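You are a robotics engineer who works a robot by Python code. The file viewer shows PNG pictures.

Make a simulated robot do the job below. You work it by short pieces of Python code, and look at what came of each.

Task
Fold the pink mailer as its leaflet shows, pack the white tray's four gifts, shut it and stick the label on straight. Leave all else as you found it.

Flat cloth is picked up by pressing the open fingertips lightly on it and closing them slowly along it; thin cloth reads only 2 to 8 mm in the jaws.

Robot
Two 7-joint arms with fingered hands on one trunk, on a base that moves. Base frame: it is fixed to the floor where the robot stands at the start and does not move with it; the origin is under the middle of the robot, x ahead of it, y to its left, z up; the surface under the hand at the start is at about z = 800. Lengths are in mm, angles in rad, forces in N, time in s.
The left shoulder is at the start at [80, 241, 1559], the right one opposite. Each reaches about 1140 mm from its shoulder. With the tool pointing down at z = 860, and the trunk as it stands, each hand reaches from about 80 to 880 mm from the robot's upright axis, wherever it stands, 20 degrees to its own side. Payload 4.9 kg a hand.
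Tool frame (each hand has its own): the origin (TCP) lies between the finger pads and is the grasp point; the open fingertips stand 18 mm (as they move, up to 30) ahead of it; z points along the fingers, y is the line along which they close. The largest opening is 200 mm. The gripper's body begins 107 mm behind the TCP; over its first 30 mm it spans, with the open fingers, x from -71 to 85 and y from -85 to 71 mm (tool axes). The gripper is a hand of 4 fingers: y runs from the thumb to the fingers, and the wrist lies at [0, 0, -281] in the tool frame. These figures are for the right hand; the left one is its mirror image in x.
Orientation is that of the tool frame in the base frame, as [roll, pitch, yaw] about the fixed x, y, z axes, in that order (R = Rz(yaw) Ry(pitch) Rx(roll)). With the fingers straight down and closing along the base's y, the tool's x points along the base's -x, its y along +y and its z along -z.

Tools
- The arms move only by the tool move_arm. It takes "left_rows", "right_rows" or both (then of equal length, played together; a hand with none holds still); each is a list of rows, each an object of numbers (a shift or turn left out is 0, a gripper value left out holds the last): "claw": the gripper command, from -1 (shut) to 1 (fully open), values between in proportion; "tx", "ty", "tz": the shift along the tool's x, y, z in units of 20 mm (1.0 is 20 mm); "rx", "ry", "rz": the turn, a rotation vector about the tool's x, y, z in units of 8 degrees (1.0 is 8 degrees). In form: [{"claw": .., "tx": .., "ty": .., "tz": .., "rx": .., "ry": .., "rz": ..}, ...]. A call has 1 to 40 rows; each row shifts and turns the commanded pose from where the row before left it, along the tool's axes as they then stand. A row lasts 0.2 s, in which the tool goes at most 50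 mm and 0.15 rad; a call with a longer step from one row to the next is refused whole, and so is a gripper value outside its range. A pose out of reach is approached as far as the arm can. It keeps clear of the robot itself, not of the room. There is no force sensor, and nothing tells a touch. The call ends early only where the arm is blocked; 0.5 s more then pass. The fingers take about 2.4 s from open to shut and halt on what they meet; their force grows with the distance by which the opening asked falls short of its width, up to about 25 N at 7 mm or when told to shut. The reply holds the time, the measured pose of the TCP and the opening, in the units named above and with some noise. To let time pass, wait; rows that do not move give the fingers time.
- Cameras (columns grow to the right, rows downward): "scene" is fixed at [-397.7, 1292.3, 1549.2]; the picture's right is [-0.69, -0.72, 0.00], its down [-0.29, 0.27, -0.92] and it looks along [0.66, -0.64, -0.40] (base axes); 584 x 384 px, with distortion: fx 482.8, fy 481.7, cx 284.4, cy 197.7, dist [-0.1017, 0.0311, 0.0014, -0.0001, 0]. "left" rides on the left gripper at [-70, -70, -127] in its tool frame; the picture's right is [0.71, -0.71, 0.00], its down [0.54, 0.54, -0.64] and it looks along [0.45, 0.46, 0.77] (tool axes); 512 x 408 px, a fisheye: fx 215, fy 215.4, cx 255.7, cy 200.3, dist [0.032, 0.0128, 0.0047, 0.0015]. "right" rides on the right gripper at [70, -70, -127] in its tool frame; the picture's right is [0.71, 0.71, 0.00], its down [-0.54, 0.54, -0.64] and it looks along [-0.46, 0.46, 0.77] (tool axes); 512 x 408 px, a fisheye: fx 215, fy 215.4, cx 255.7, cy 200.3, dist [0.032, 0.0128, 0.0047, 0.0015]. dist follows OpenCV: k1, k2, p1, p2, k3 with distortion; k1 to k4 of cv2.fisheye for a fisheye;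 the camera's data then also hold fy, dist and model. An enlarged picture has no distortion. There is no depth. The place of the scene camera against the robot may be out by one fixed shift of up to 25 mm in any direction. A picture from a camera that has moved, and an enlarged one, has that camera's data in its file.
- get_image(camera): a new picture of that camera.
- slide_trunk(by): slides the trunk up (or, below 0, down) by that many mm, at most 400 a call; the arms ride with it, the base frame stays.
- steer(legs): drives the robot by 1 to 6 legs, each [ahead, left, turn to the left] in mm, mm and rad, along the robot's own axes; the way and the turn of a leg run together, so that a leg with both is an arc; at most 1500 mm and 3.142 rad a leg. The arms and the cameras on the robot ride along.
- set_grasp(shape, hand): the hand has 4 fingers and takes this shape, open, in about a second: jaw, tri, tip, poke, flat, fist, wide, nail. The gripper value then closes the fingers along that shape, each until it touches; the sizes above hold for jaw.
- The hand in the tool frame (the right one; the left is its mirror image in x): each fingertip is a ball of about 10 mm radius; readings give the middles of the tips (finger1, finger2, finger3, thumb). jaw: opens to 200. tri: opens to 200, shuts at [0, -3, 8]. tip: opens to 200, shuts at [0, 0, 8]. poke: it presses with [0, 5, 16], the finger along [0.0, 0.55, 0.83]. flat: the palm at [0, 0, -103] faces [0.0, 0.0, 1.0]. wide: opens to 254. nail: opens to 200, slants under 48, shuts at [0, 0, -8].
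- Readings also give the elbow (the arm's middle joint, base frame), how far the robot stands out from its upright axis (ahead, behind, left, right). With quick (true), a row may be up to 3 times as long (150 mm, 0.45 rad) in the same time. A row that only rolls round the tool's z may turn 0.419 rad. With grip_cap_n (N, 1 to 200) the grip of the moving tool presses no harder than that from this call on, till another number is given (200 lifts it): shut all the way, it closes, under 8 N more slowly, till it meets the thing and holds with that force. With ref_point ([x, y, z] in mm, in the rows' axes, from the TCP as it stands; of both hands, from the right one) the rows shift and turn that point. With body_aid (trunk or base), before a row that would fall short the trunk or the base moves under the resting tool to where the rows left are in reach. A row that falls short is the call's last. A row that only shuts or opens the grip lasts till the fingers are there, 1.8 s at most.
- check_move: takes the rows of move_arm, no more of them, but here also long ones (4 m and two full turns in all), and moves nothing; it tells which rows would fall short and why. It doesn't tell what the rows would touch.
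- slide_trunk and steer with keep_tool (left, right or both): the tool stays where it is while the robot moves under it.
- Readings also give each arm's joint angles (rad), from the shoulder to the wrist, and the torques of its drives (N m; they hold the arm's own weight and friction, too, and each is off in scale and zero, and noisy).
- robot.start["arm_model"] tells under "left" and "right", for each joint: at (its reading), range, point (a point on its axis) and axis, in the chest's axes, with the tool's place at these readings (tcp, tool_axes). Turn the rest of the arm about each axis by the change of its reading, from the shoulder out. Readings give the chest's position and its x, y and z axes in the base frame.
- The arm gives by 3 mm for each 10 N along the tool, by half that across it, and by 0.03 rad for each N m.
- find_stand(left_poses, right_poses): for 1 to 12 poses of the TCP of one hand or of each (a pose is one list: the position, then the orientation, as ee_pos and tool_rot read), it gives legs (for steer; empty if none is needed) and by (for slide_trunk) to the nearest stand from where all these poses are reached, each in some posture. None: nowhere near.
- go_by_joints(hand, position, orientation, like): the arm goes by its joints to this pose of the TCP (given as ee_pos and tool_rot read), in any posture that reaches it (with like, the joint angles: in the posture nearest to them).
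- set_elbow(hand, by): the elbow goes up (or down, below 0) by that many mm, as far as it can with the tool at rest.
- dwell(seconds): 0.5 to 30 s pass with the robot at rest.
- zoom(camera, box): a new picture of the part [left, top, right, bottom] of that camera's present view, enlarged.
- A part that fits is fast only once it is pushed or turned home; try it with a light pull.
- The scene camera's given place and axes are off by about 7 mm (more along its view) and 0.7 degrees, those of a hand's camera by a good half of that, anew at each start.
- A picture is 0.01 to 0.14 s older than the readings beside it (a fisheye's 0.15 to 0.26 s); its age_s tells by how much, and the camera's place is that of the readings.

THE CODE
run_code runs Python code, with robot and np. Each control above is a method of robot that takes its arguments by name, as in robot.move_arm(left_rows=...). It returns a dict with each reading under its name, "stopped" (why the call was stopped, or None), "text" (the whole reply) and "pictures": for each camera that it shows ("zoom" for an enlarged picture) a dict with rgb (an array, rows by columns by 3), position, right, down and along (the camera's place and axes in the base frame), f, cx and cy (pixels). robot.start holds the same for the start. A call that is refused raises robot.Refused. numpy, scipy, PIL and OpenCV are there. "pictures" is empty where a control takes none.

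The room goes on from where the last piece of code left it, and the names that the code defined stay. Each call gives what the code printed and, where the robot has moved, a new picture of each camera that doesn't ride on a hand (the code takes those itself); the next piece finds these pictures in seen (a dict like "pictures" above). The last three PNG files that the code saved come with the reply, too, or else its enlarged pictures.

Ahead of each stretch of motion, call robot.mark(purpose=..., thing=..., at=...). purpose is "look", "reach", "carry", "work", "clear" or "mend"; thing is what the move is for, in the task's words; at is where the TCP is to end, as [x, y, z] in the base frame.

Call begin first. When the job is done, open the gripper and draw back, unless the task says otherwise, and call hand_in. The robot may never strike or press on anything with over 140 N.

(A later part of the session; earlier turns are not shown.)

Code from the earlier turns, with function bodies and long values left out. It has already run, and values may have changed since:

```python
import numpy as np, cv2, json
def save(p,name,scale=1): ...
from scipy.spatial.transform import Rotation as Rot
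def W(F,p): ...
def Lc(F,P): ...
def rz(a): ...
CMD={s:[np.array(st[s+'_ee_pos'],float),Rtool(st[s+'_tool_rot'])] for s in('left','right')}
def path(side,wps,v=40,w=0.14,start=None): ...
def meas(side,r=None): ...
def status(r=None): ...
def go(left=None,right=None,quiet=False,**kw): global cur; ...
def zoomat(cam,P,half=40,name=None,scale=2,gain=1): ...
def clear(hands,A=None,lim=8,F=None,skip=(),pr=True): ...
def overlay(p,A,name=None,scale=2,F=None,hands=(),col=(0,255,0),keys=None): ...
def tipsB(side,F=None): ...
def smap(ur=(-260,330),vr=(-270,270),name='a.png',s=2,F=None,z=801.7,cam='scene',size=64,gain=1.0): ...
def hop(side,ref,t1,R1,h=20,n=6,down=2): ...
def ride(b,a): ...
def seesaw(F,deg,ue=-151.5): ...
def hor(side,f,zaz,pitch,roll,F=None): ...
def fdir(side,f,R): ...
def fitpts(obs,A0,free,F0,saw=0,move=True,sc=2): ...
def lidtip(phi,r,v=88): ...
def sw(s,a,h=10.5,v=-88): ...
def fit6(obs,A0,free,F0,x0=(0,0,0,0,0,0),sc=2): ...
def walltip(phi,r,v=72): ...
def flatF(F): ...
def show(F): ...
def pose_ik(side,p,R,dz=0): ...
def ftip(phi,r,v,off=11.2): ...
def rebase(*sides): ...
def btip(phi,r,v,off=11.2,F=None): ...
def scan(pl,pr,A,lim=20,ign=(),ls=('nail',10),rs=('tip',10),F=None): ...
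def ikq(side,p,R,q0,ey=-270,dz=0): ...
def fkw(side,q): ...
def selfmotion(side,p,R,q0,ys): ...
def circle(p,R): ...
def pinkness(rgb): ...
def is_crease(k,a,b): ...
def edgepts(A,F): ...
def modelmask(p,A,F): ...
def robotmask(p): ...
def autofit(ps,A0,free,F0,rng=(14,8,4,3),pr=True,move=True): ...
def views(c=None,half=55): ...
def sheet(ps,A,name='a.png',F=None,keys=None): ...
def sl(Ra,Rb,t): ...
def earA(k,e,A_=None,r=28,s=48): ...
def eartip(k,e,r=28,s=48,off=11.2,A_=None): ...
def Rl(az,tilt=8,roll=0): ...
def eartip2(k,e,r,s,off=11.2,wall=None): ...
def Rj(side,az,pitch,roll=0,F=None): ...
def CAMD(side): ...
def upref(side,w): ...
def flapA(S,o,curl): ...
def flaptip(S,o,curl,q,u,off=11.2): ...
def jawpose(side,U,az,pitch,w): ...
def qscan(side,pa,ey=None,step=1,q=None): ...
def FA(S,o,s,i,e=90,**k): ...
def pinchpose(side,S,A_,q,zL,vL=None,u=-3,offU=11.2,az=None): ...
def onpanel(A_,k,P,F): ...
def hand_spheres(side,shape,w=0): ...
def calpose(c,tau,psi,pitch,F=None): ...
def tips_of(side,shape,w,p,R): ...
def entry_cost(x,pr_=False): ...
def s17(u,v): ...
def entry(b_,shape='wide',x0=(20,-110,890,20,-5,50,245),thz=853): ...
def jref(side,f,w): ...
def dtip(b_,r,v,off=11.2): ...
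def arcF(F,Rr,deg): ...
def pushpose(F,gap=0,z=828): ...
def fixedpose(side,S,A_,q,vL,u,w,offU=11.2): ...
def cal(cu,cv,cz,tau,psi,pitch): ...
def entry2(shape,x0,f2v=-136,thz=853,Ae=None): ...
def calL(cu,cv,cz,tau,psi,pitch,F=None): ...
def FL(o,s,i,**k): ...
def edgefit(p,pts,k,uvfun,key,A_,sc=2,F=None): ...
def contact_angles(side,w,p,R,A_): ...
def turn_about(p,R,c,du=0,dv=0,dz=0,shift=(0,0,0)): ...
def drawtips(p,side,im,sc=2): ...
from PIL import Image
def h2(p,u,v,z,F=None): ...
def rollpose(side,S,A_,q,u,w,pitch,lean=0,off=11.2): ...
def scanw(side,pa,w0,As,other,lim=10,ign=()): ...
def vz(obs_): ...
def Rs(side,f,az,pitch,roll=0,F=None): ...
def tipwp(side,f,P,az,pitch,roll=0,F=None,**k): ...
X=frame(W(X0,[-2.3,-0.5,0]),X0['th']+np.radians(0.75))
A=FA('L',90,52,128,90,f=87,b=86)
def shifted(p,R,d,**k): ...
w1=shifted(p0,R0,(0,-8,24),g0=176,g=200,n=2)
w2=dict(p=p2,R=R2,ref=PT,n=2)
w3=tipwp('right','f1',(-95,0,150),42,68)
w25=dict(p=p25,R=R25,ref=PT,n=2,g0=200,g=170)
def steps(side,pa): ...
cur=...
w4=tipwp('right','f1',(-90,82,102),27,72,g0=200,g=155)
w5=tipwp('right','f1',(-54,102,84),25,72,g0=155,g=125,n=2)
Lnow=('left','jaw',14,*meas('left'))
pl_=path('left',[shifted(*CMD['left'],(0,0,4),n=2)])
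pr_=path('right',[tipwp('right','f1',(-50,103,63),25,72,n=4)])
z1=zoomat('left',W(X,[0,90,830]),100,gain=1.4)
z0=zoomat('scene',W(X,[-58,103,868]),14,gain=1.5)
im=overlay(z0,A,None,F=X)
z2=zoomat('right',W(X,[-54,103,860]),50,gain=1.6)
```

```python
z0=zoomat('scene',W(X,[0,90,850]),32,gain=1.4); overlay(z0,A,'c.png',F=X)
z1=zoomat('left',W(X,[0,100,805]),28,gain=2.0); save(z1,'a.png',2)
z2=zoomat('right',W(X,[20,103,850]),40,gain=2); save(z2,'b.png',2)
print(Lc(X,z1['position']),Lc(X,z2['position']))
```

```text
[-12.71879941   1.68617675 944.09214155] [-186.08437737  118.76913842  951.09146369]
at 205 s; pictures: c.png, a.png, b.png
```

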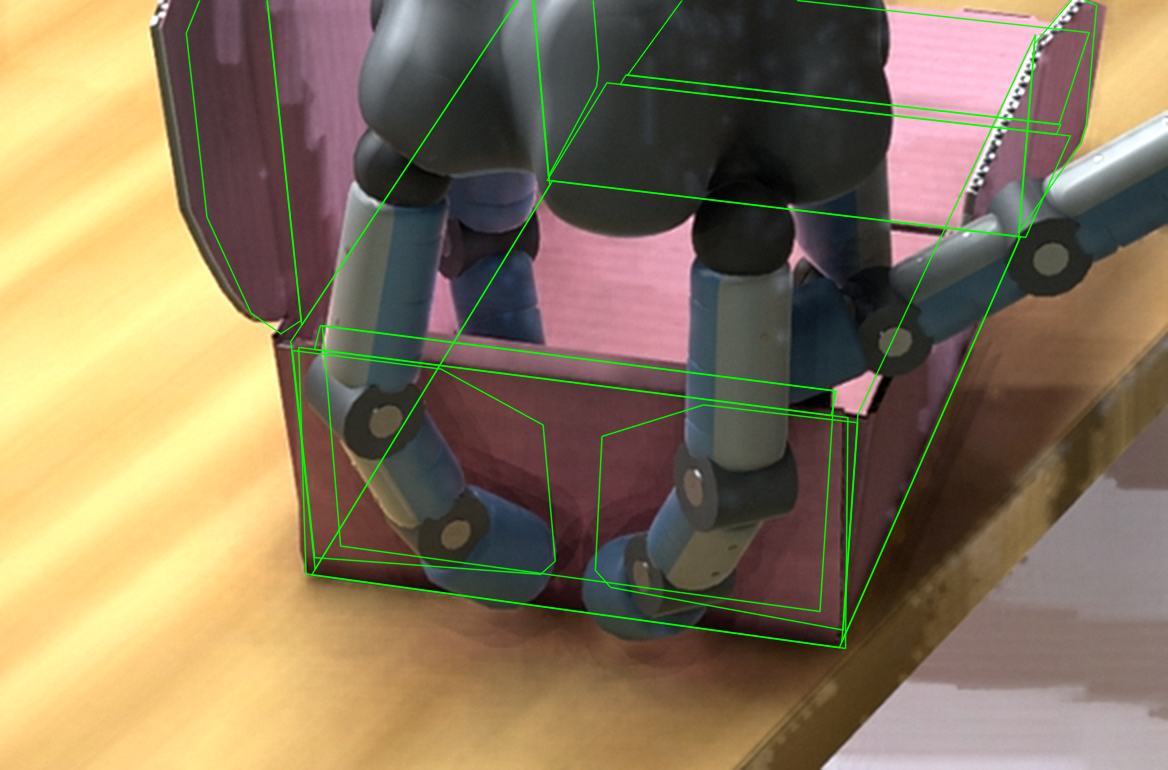

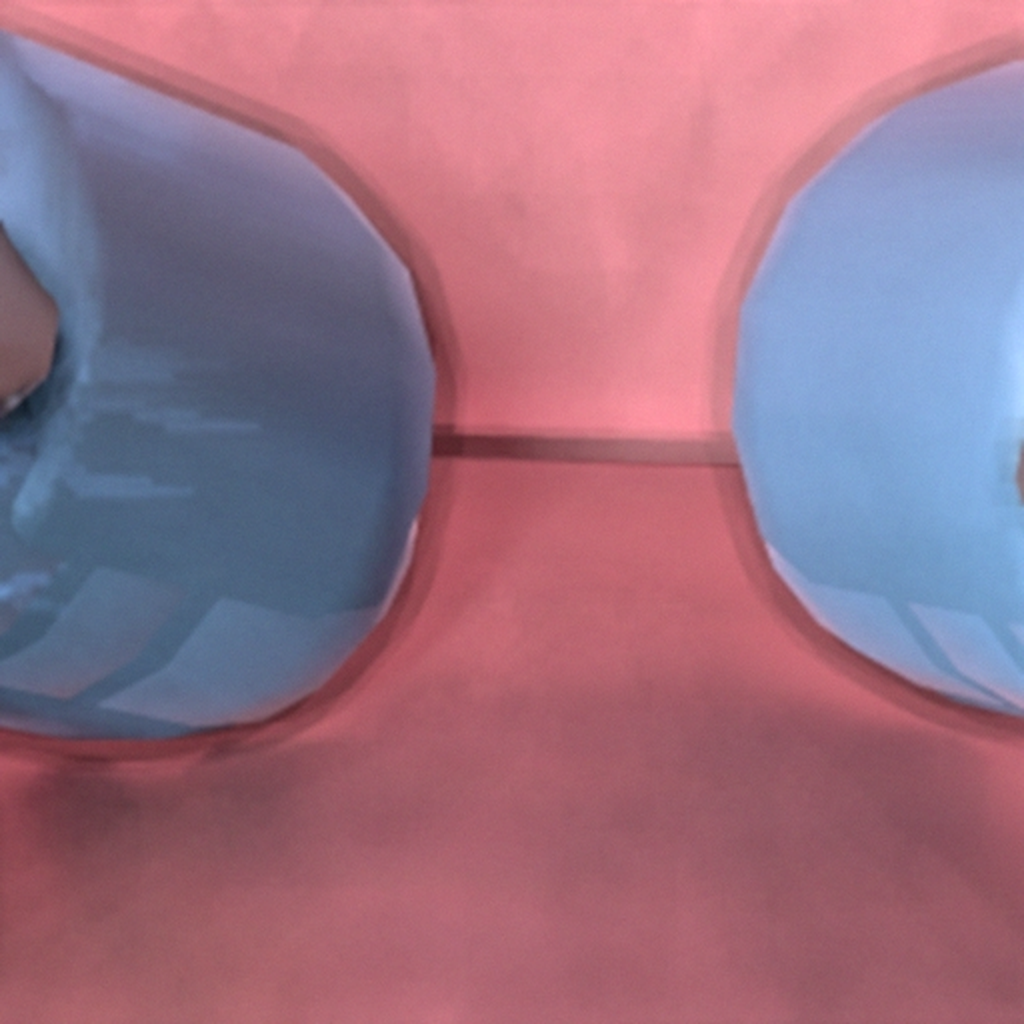

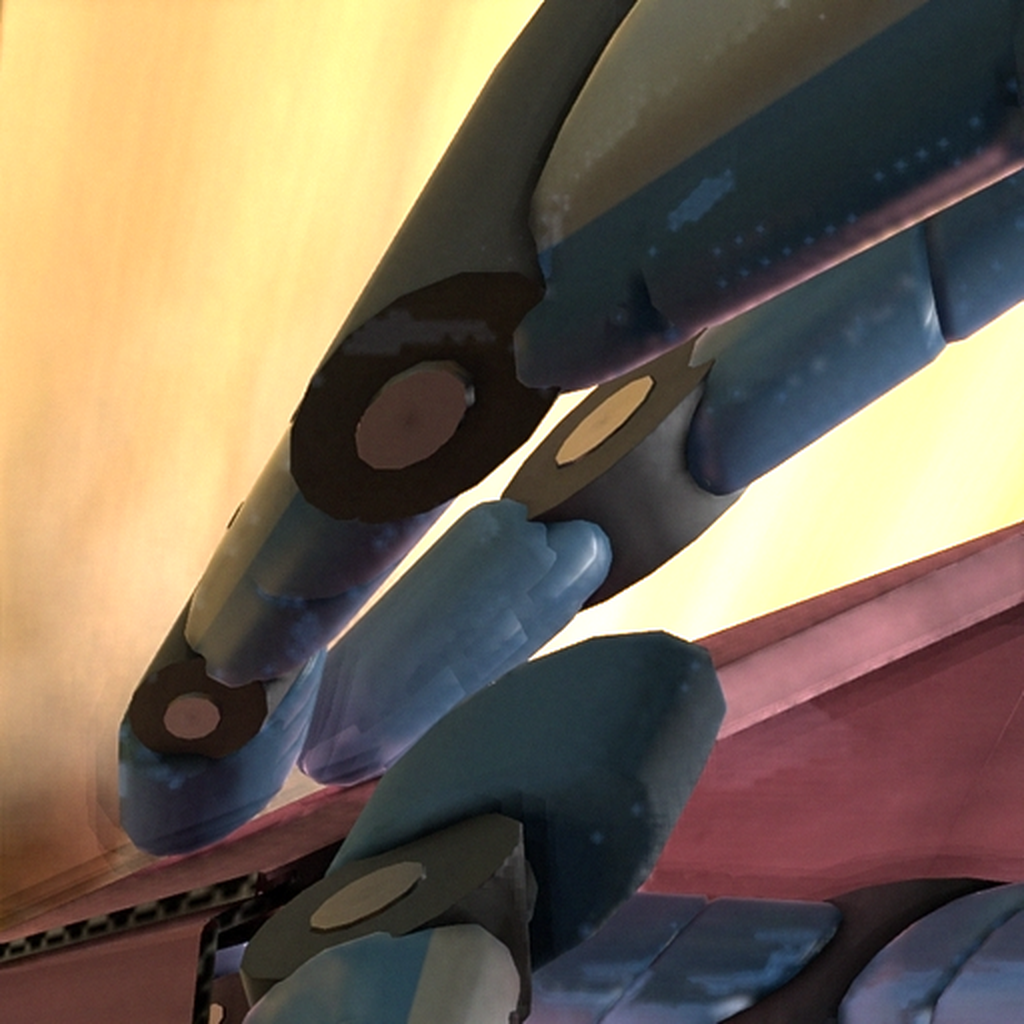

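```python
robot.mark(purpose='work',thing='mailer left tabs into slots',at=tipwp('right','f1',(-48,103.5,56),25,72)['p'].tolist())
pl_=path('left',[dict(g=0,n=4)])
pr_=path('right',[tipwp('right','f1',(-48,103.5,56),25,72,n=4)])
go(pl_,pr_,grip_cap_n=15)
print(tipsB('right',X)); print(tipsB('left',X)); print([l for l in cur['text'].split('\n') if not l.startswith(('left_','right_'))])
z1=zoomat('left',W(X,[0,90,830]),100,gain=1.4); save(z1,'a.png',2)
z0=zoomat('scene',W(X,[0,90,850]),32,gain=1.4); overlay(z0,A,'c.png',F=X)
z2=zoomat('right',W(X,[-54,103,860]),50,gain=1.6); save(z2,'b.png',2)
```

```text
t 206.7 stopped: None
left B [-86.1 126.5 824. ] err [ 1.9 -1.5  0.1] [ 0.2 -0.6 -0.1] w 32.5 tips [[-16.9, -1.1, 4.3], [1.6, 15.7, 2.8], [16.4, 1.1, 2.5], [-0.4, -19.0, 4.4]] 
    q [1.162, -0.157, -1.264, 1.693, -0.194, -1.574, 1.107] tq [-1.01, -2.34, -0.3, 12.25, -0.38, -0.22, 0.27] elbow [-519.  160. 1115.]
right B [-232.4   31.3  802.4] err [1.2 0.4 3. ] [ 0.9 -1.7  0.6] w 124.9 tips [[153.3, 0.2, -21.0], [0.0, 72.1, 8.5], [-141.9, 0.3, -10.0], [-0.5, -72.0, 7.4]] 
    q [0.047, -0.387, -0.545, 1.847, -0.12, -1.171, 1.323] tq [2.14, 1.61, -0.29, 12.46, -1.12, -0.25, 0.61] elbow [-670. -225. 1132.]
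[[ -44.5  106.6  874.3]
 [-134.1  -16.7  794.9]
 [-291.   -12.6  763.5]
 [-197.2  112.9  794.8]]
[[  8.9  89.8 820.4]
 [  8.  114.7 822.2]
 [-12.7 115.3 820.9]
 [-15.4  89.2 818.3]]
['time: 206.7', "left joints allow a turn about the tool's z of: [4.189, -1.745]", "right joints allow a turn about the tool's z of: [0.0, -4.712]", 'trunk travel left (down, up): [-577.0, 263.0]', 'robot x, y, heading: [-3.9, 180.0, 0.282]', 'stands out: [594.0, 300.0, 344.0, 323.0]', 'chest position: [-0.5, 181.7, 1560.2]', 'chest axes: [[0.9608, 0.2773, -0.0011], [-0.2773, 0.9608, 0.0], [0.001, 0.0003, 1.0]]']
at 207 s; pictures: scene, a.png, c.png, b.png
```

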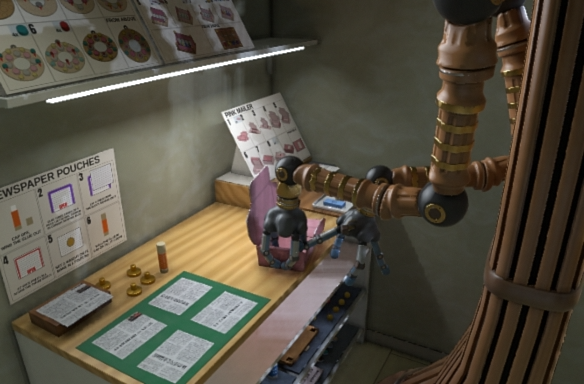

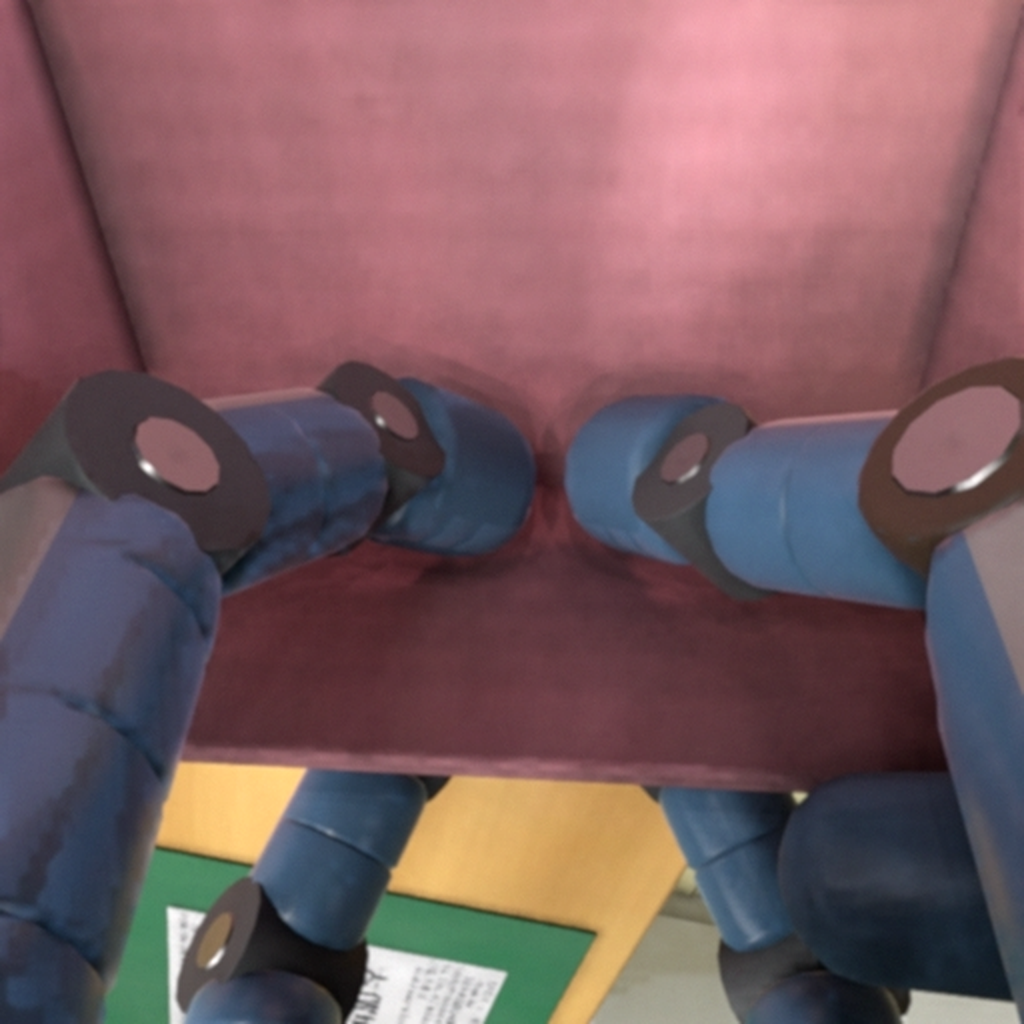

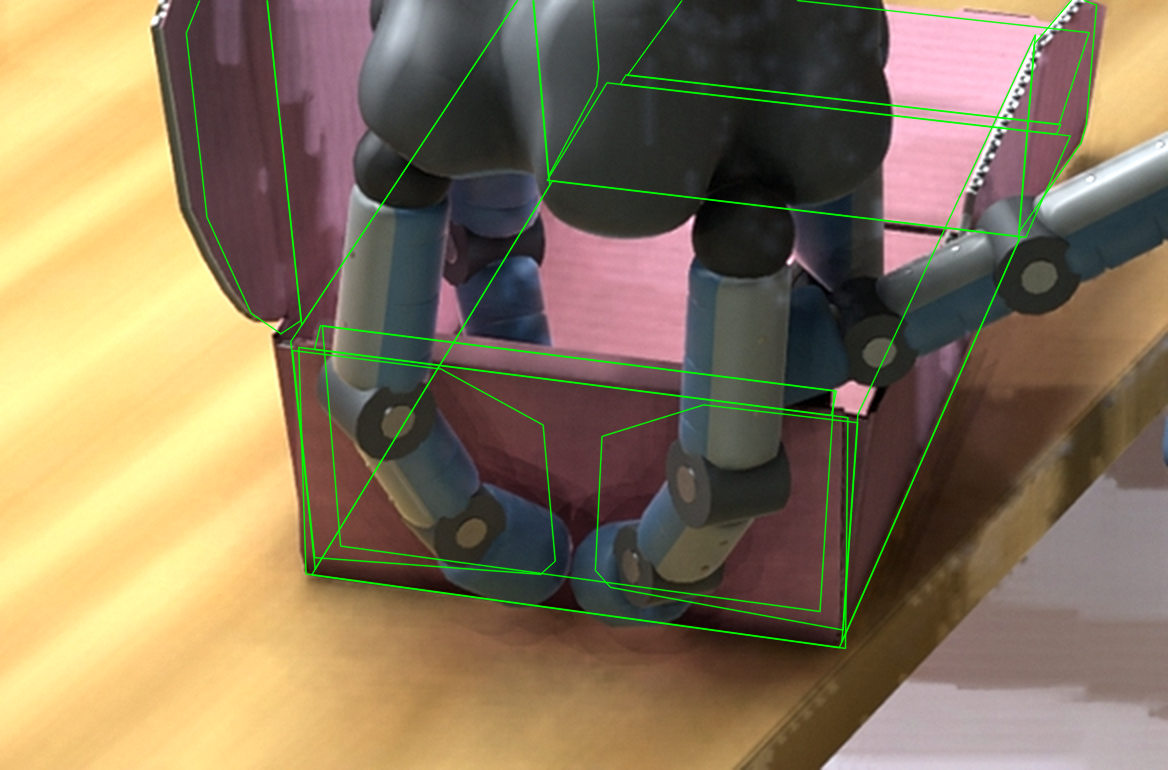

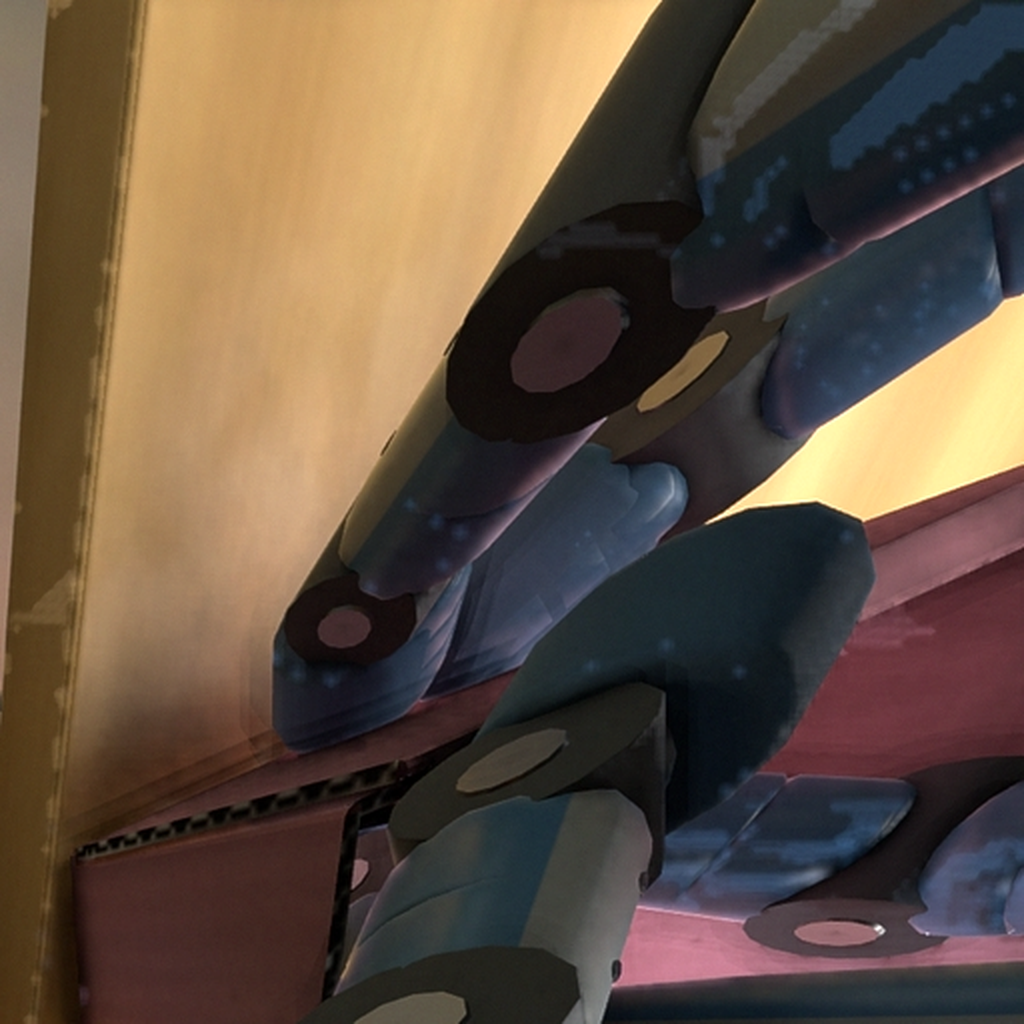

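```python
c=W(X,[-3,102.5,820])
p_,R_=turn_about(*CMD['left'],c,7,0,0,shift=(0,0,-4))
print([x for x in clear([('left','jaw',16,p_,R_),('right','tip',125,*meas('right'))],A,lim=10,pr=False)])
robot.mark(purpose='work',thing='mailer left tabs into slots',at=p_.tolist())
go(path('left',[dict(p=p_,R=R_,n=4)]),None,grip_cap_n=11)
print(tipsB('right',X)); print(tipsB('left',X)); print([l for l in cur['text'].split('\n') if not l.startswith(('left_','right_'))])
z0=zoomat('scene',W(X,[0,90,850]),32,gain=1.4); overlay(z0,A,'c.png',F=X)
z2=zoomat('right',W(X,[-54,103,860]),50,gain=1.6); save(z2,'b.png',2)
```

```text
[(-10.4, 'r:f1.dist', 'iL'), (-8.8, 'r:f1.tip', 'eFL'), (-8.7, 'r:f1.dist', 'sL'), (-7.1, 'r:f1.tip', 'oL'), (-6.7, 'l:f2.mid', 'oL'), (-3.5, 'l:f2.mid', 'eBL'), (-2.9, 'l:f3.mid', 'eFL'), (-2.4, 'r:f1.dist', 'f'), (-2.2, 'l:th.tip', 'base'), (-1.8, 'l:f2.mid', 'iL'), (0.1, 'l:th.tip', 'table'), (3.7, 'l:f2.mid', 'sL'), (5.7, 'f3.mid', 'f1.tip')]
t 208.0 stopped: None
left B [-85.5 127.1 821.6] err [ 2.3 -0.4  1.5] [-0.2 -0.6 -0.2] w 33.8 tips [[-17.0, -1.3, 3.5], [1.6, 15.7, 2.8], [16.4, 1.1, 2.5], [0.3, -17.9, 4.2]] 
    q [1.339, -0.066, -1.592, 1.641, -0.223, -1.634, 1.253] tq [-1.69, -3.87, 0.74, 8.9, 0.1, -0.18, 0.42] elbow [-500.  192. 1110.]
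right B [-232.2   31.4  802.4] err [1.5 0.6 3. ] [ 0.9 -1.6  0.6] w 124.9 tips [[153.3, 0.2, -21.0], [0.0, 72.1, 8.5], [-141.9, 0.3, -10.0], [-0.5, -72.0, 7.4]] 
    q [0.049, -0.386, -0.546, 1.847, -0.12, -1.175, 1.323] tq [1.62, 1.1, -0.11, 12.39, -1.04, -0.27, 0.51] elbow [-669. -225. 1128.]
[[ -44.1  106.7  874. ]
 [-133.8  -16.6  794.8]
 [-290.8  -12.6  763.8]
 [-196.9  112.9  794.8]]
[[  9.4  90.4 817.3]
 [  8.7 115.2 821.2]
 [-12.  115.9 820. ]
 [-14.4  91.6 814.8]]
['time: 208.0', "left joints allow a turn about the tool's z of: [4.189, -1.571]", 'trunk travel left (down, up): [-577.0, 263.0]', 'robot x, y, heading: [-3.9, 180.0, 0.282]', 'stands out: [596.0, 300.0, 335.0, 323.0]', 'chest position: [-0.3, 180.4, 1559.5]', 'chest axes: [[0.9608, 0.2774, -0.0007], [-0.2774, 0.9608, 0.0], [0.0006, 0.0002, 1.0]]']
at 208 s; pictures: scene, c.png, b.png
```

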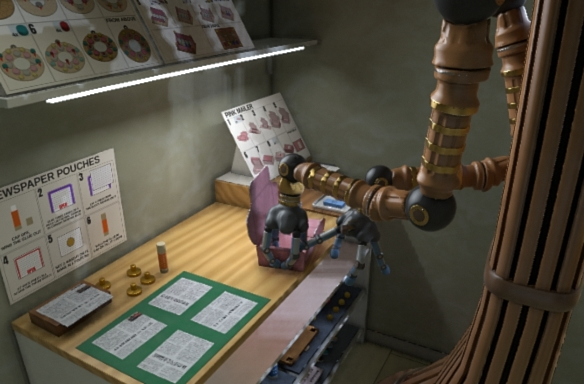

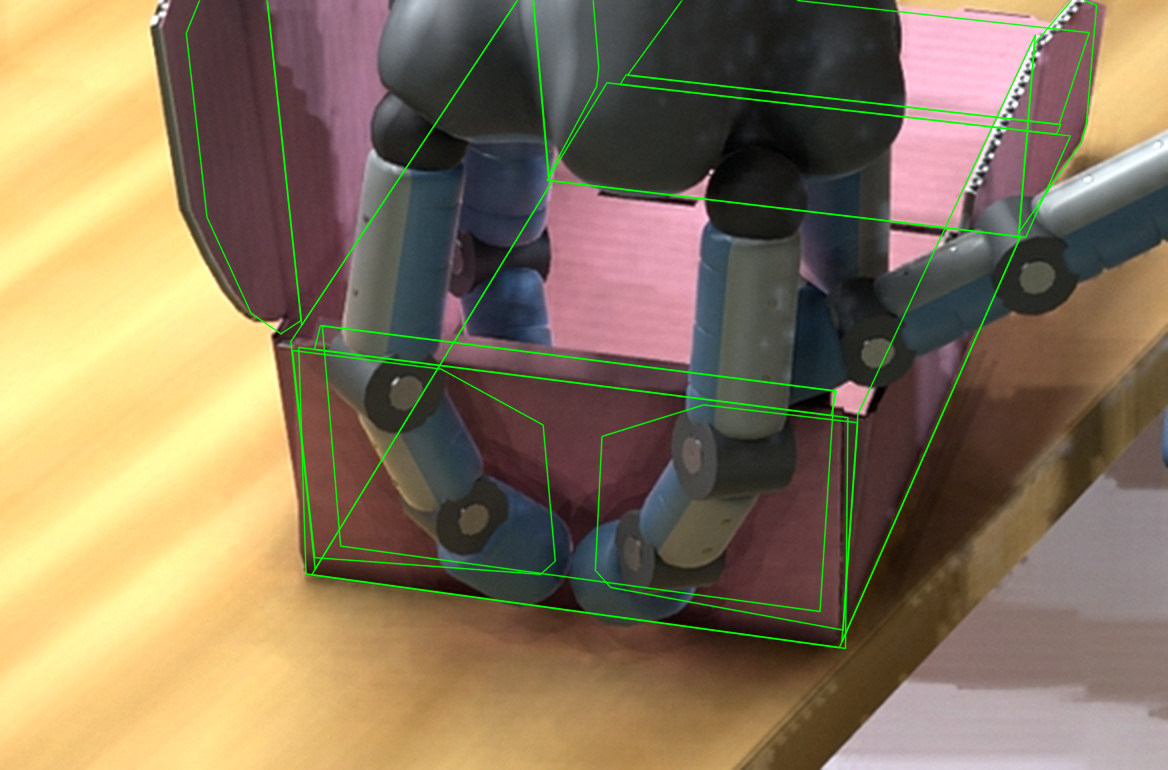

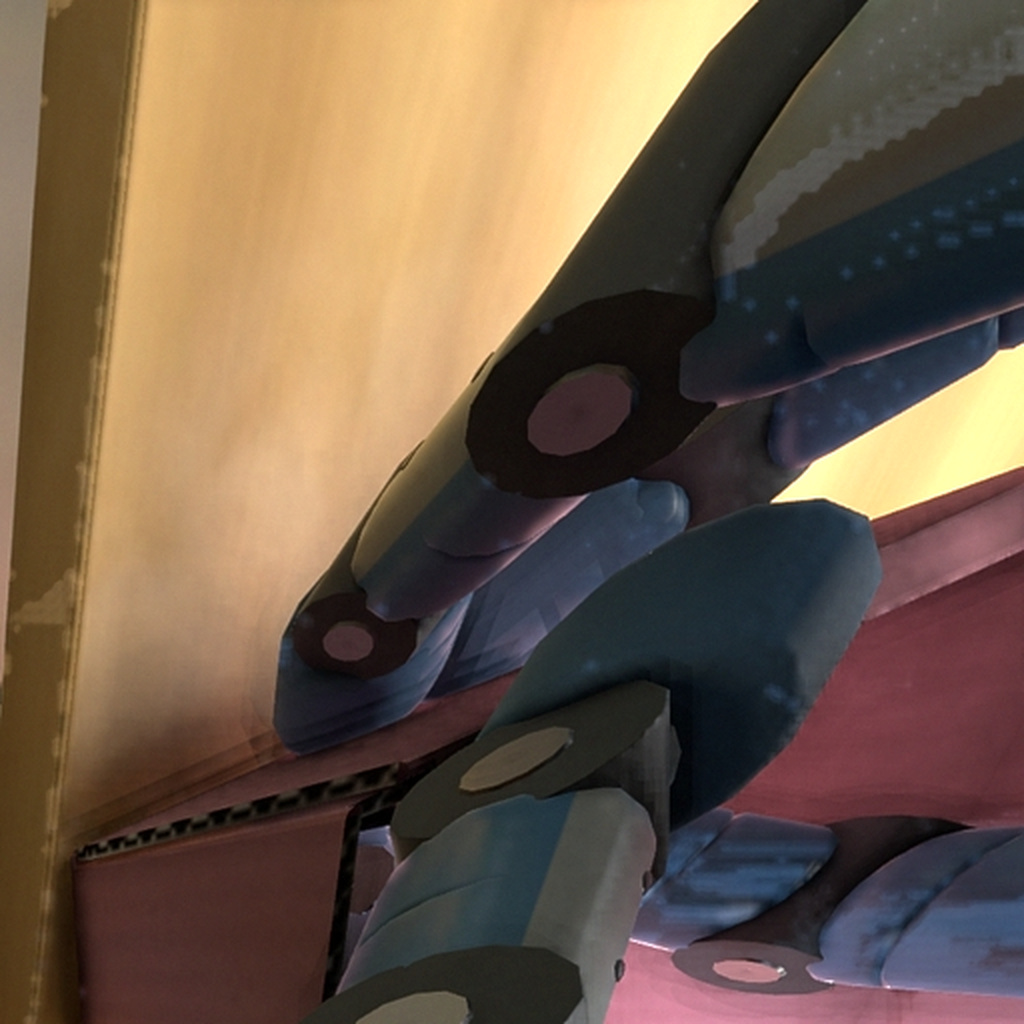

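```python
c=W(X,[-3,117,820])
p_,R_=turn_about(*CMD['left'],c,-4,0,0,shift=(0,-7,6))
print(tips_of('left','jaw',44,p_,R_))
robot.mark(purpose='work',thing='mailer left inner wall (check that it holds)',at=p_.tolist())
go(path('left',[dict(p=p_,R=R_,n=3,g0=20,g=44)]),None,grip_cap_n=200)
print(tipsB('left',X)); print([l for l in cur['text'].split('\n') if not l.startswith(('left_','right_'))])
z1=zoomat('left',W(X,[0,95,815]),70,gain=1.7); save(z1,'a.png',2)
z0=zoomat('scene',W(X,[0,90,850]),32,gain=1.4); overlay(z0,A,'c.png',F=X)
```

```text
{'f1': array([ 18.9,  74.6, 819. ]), 'f2': array([ 19.7, 119.7, 822.2]), 'f3': array([-25.5, 120.7, 819.1]), 'th': array([-26.2,  75.6, 815.9])}
t 209.1 stopped: None
left B [-83.5 120.5 827.9] err [ 2.6 -0.3  0.9] [ 0.1 -0.6 -0.4] w 42.4 tips [[-20.8, -1.7, 2.3], [2.1, 21.3, 4.7], [21.0, 0.5, 2.5], [-0.4, -24.5, 4.3]] 
    q [1.199, -0.098, -1.401, 1.676, -0.192, -1.614, 1.204] tq [-0.34, -1.66, 0.06, 12.63, -0.42, -0.23, 0.4] elbow [-511.  181. 1113.]
right B [-231.7   30.7  802.5] err [ 1.9 -0.2  3.1] [ 0.8 -1.4  0.5] w 124.9 tips [[153.0, 1.0, -20.7], [0.0, 72.1, 8.5], [-141.9, 0.3, -10.0], [-0.5, -72.0, 7.4]] 
    q [0.051, -0.382, -0.552, 1.845, -0.122, -1.183, 1.332] tq [1.42, -0.14, -0.23, 12.55, -0.78, -0.68, 0.32] elbow [-668. -223. 1130.]
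[[ 11.9  80.  825.6]
 [ 12.9 112.5 825.4]
 [-15.3 111.8 825.3]
 [-18.4  79.3 821.1]]
['time: 209.1', "left joints allow a turn about the tool's z of: [4.189, -1.571]", 'trunk travel left (down, up): [-577.0, 263.0]', 'robot x, y, heading: [-3.8, 180.0, 0.282]', 'stands out: [600.0, 300.0, 342.0, 323.0]', 'chest position: [1.3, 180.3, 1558.2]', 'chest axes: [[0.9608, 0.2773, -0.0014], [-0.2773, 0.9608, -0.0001], [0.0014, 0.0005, 1.0]]']
at 209 s; pictures: scene, a.png, c.png
```

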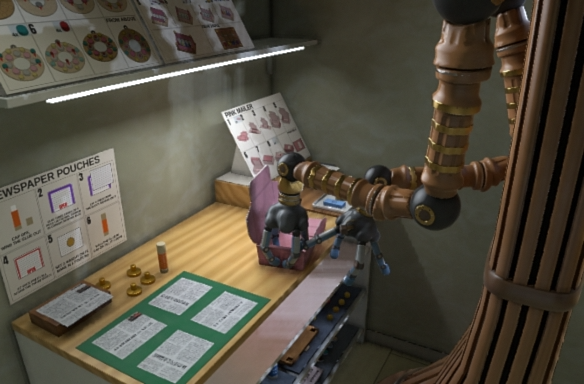

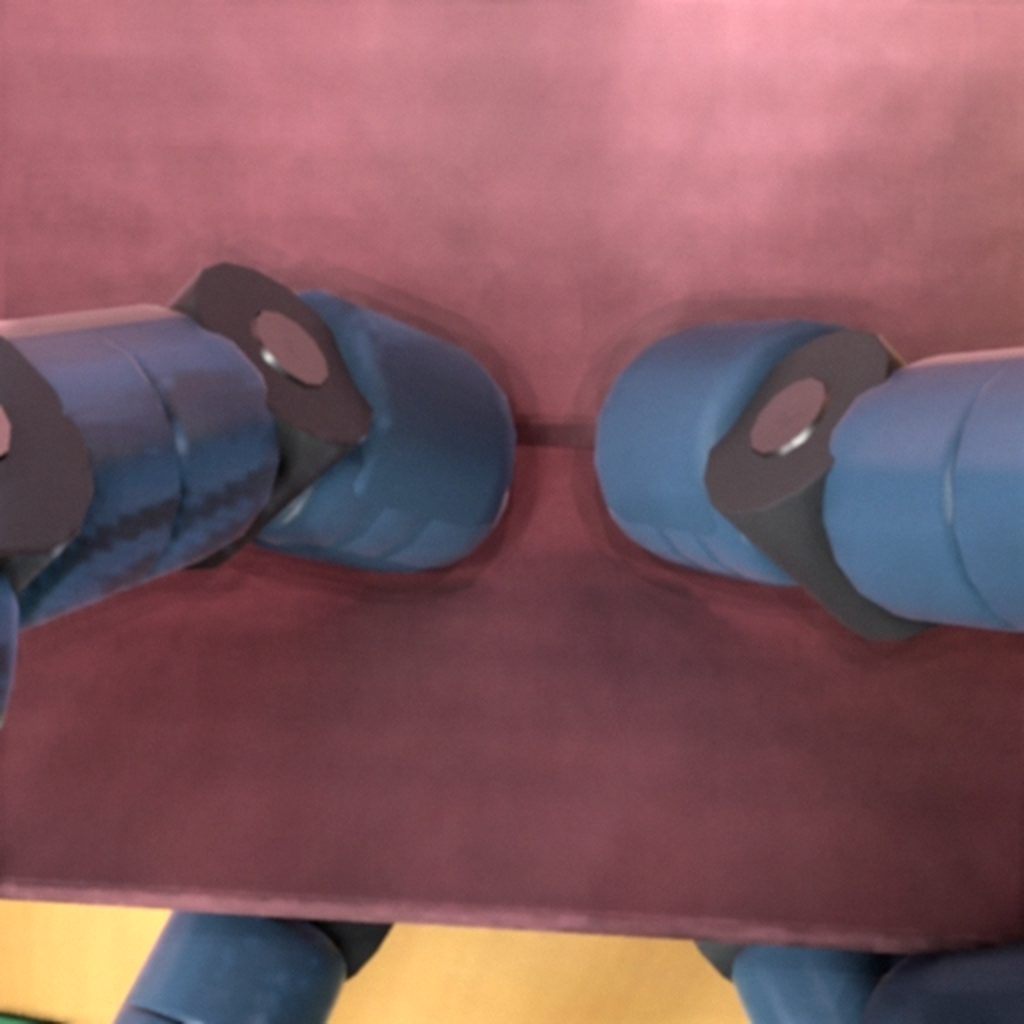

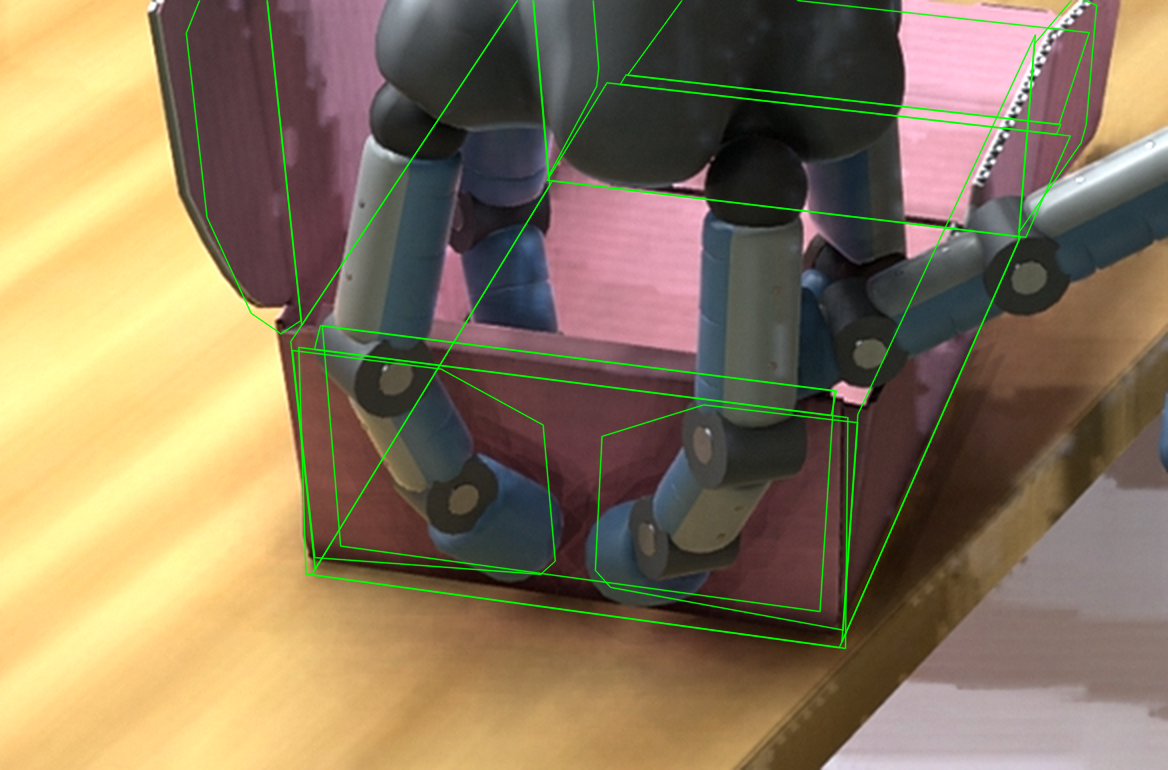

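```python
go(path('left',[dict(g=58,n=1),dict(n=1)]),None)
print(tipsB('left',X)); print([l for l in cur['text'].split('\n') if not l.startswith(('left_','right_'))])
z1=zoomat('left',W(X,[0,90,815]),80,gain=1.7); save(z1,'a.png',2)
z0=zoomat('scene',W(X,[0,90,850]),32,gain=1.4); overlay(z0,A,'c.png',F=X)
```

```text
t 210.3 stopped: None
left B [-83.8 120.6 827.9] err [ 2.3 -0.3  0.9] [ 0.1 -0.4 -0.2] w 56.3 tips [[-27.5, 0.1, 3.1], [-0.8, 23.3, 1.8], [22.4, 0.0, 2.1], [0.2, -29.7, 2.3]] 
    q [1.203, -0.094, -1.407, 1.676, -0.188, -1.616, 1.206] tq [-0.95, -1.82, 0.77, 12.26, -0.64, -0.4, 0.36] elbow [-507.  181. 1111.]
right B [-231.5   30.7  802.5] err [ 2.1 -0.1  3.1] [ 0.8 -1.3  0.4] w 124.9 tips [[152.3, -0.5, -19.7], [0.0, 72.1, 8.5], [-141.9, 0.3, -10.0], [-0.5, -72.0, 7.4]] 
    q [0.051, -0.382, -0.552, 1.845, -0.122, -1.183, 1.333] tq [1.42, -0.14, -0.64, 12.03, -0.87, -0.77, 0.3] elbow [-668. -223. 1130.]
[[ 17.7  76.6 824.9]
 [ 15.8 111.8 828.5]
 [-16.9 112.6 825.7]
 [-23.   76.1 822.6]]
['time: 210.3', "left joints allow a turn about the tool's z of: [4.189, -1.571]", 'trunk travel left (down, up): [-577.0, 263.0]', 'robot x, y, heading: [-3.8, 180.0, 0.282]', 'stands out: [605.0, 300.0, 342.0, 323.0]', 'chest position: [1.4, 180.3, 1558.2]', 'chest axes: [[0.9608, 0.2773, -0.0015], [-0.2773, 0.9608, 0.0], [0.0014, 0.0005, 1.0]]']
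at 211 s; pictures: scene, a.png, c.png
```

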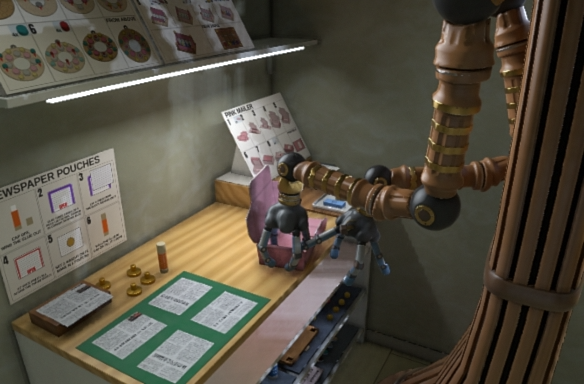

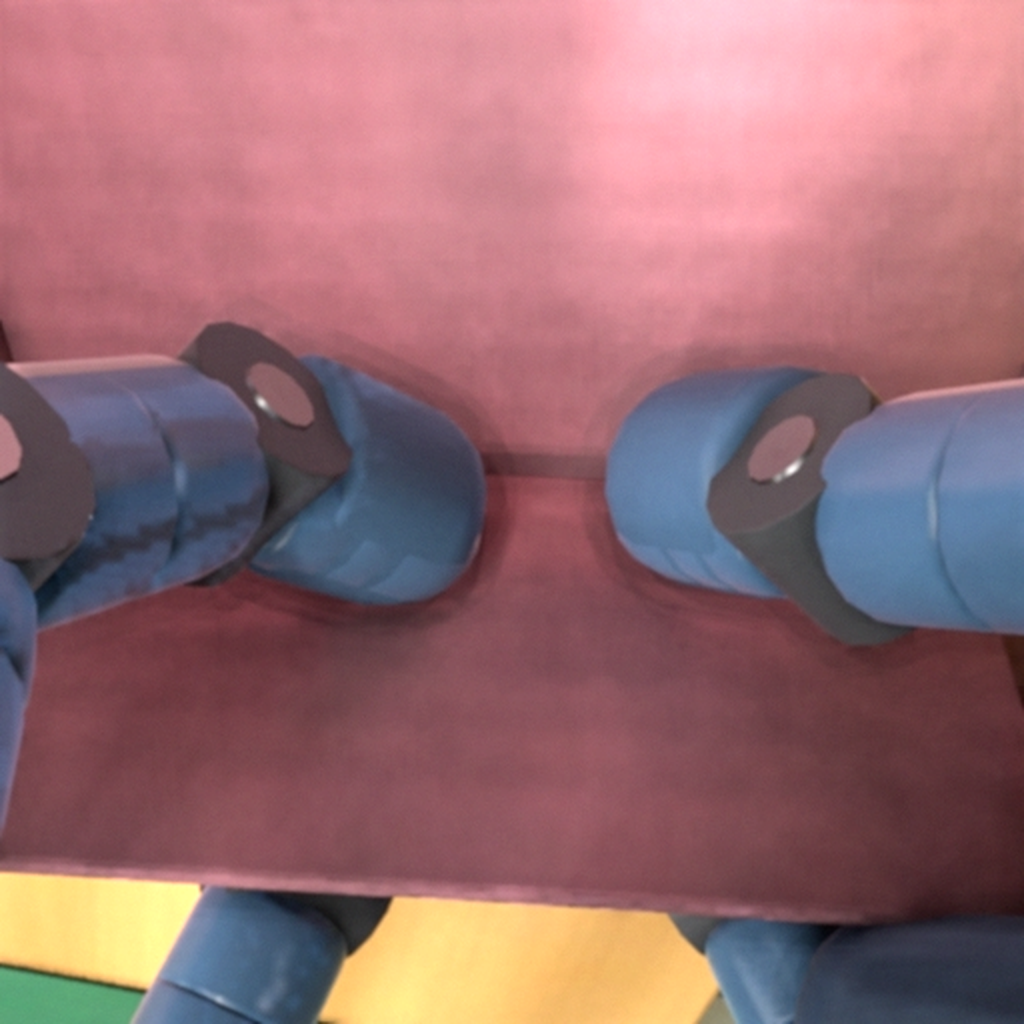

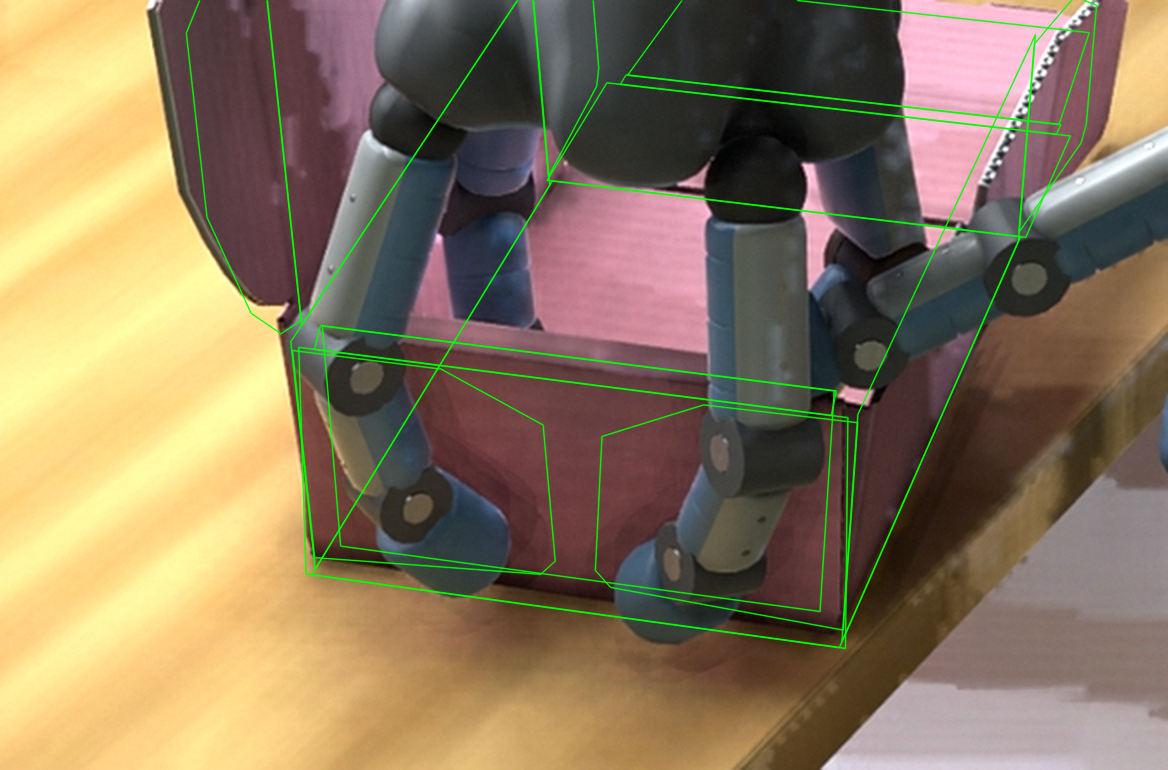

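```python
cur=robot.dwell(seconds=0.5); status(); print(tipsB('left',X))
z1=zoomat('left',W(X,[0,90,815]),80,gain=1.7); save(z1,'a.png',2)
z0=zoomat('scene',W(X,[0,90,850]),32,gain=1.4); overlay(z0,A,'c.png',F=X)
```

```text
t 211.2 stopped: None
left B [-84.2 120.7 829. ] err [ 2.  -0.1  2. ] [ 0.1 -0.4 -0.2] w 57.2 tips [[-39.1, -0.2, 7.6], [-0.2, 39.5, 8.5], [40.7, 0.0, 8.7], [-0.2, -39.1, 8.9]] 
    q [1.203, -0.094, -1.407, 1.676, -0.19, -1.616, 1.208] tq [-1.07, -2.24, -0.44, 11.65, -0.22, -0.43, 0.37] elbow [-509.  177. 1113.]
right B [-231.8   30.9  802.4] err [1.8 0.  3. ] [ 0.8 -1.3  0.5] w 124.9 tips [[153.2, 0.0, -19.9], [0.0, 72.1, 8.5], [-141.9, 0.3, -10.0], [-0.5, -72.0, 7.4]] 
    q [0.051, -0.382, -0.552, 1.845, -0.122, -1.183, 1.332] tq [0.85, -0.13, -0.51, 11.97, -0.93, -0.61, 0.3] elbow [-668. -223. 1130.]
[[ 25.5  68.5 821.6]
 [ 27.2 124.  824.6]
 [-29.4 126.5 820.2]
 [-29.3  70.1 816.1]]
at 211 s; pictures: scene, a.png, c.png
```

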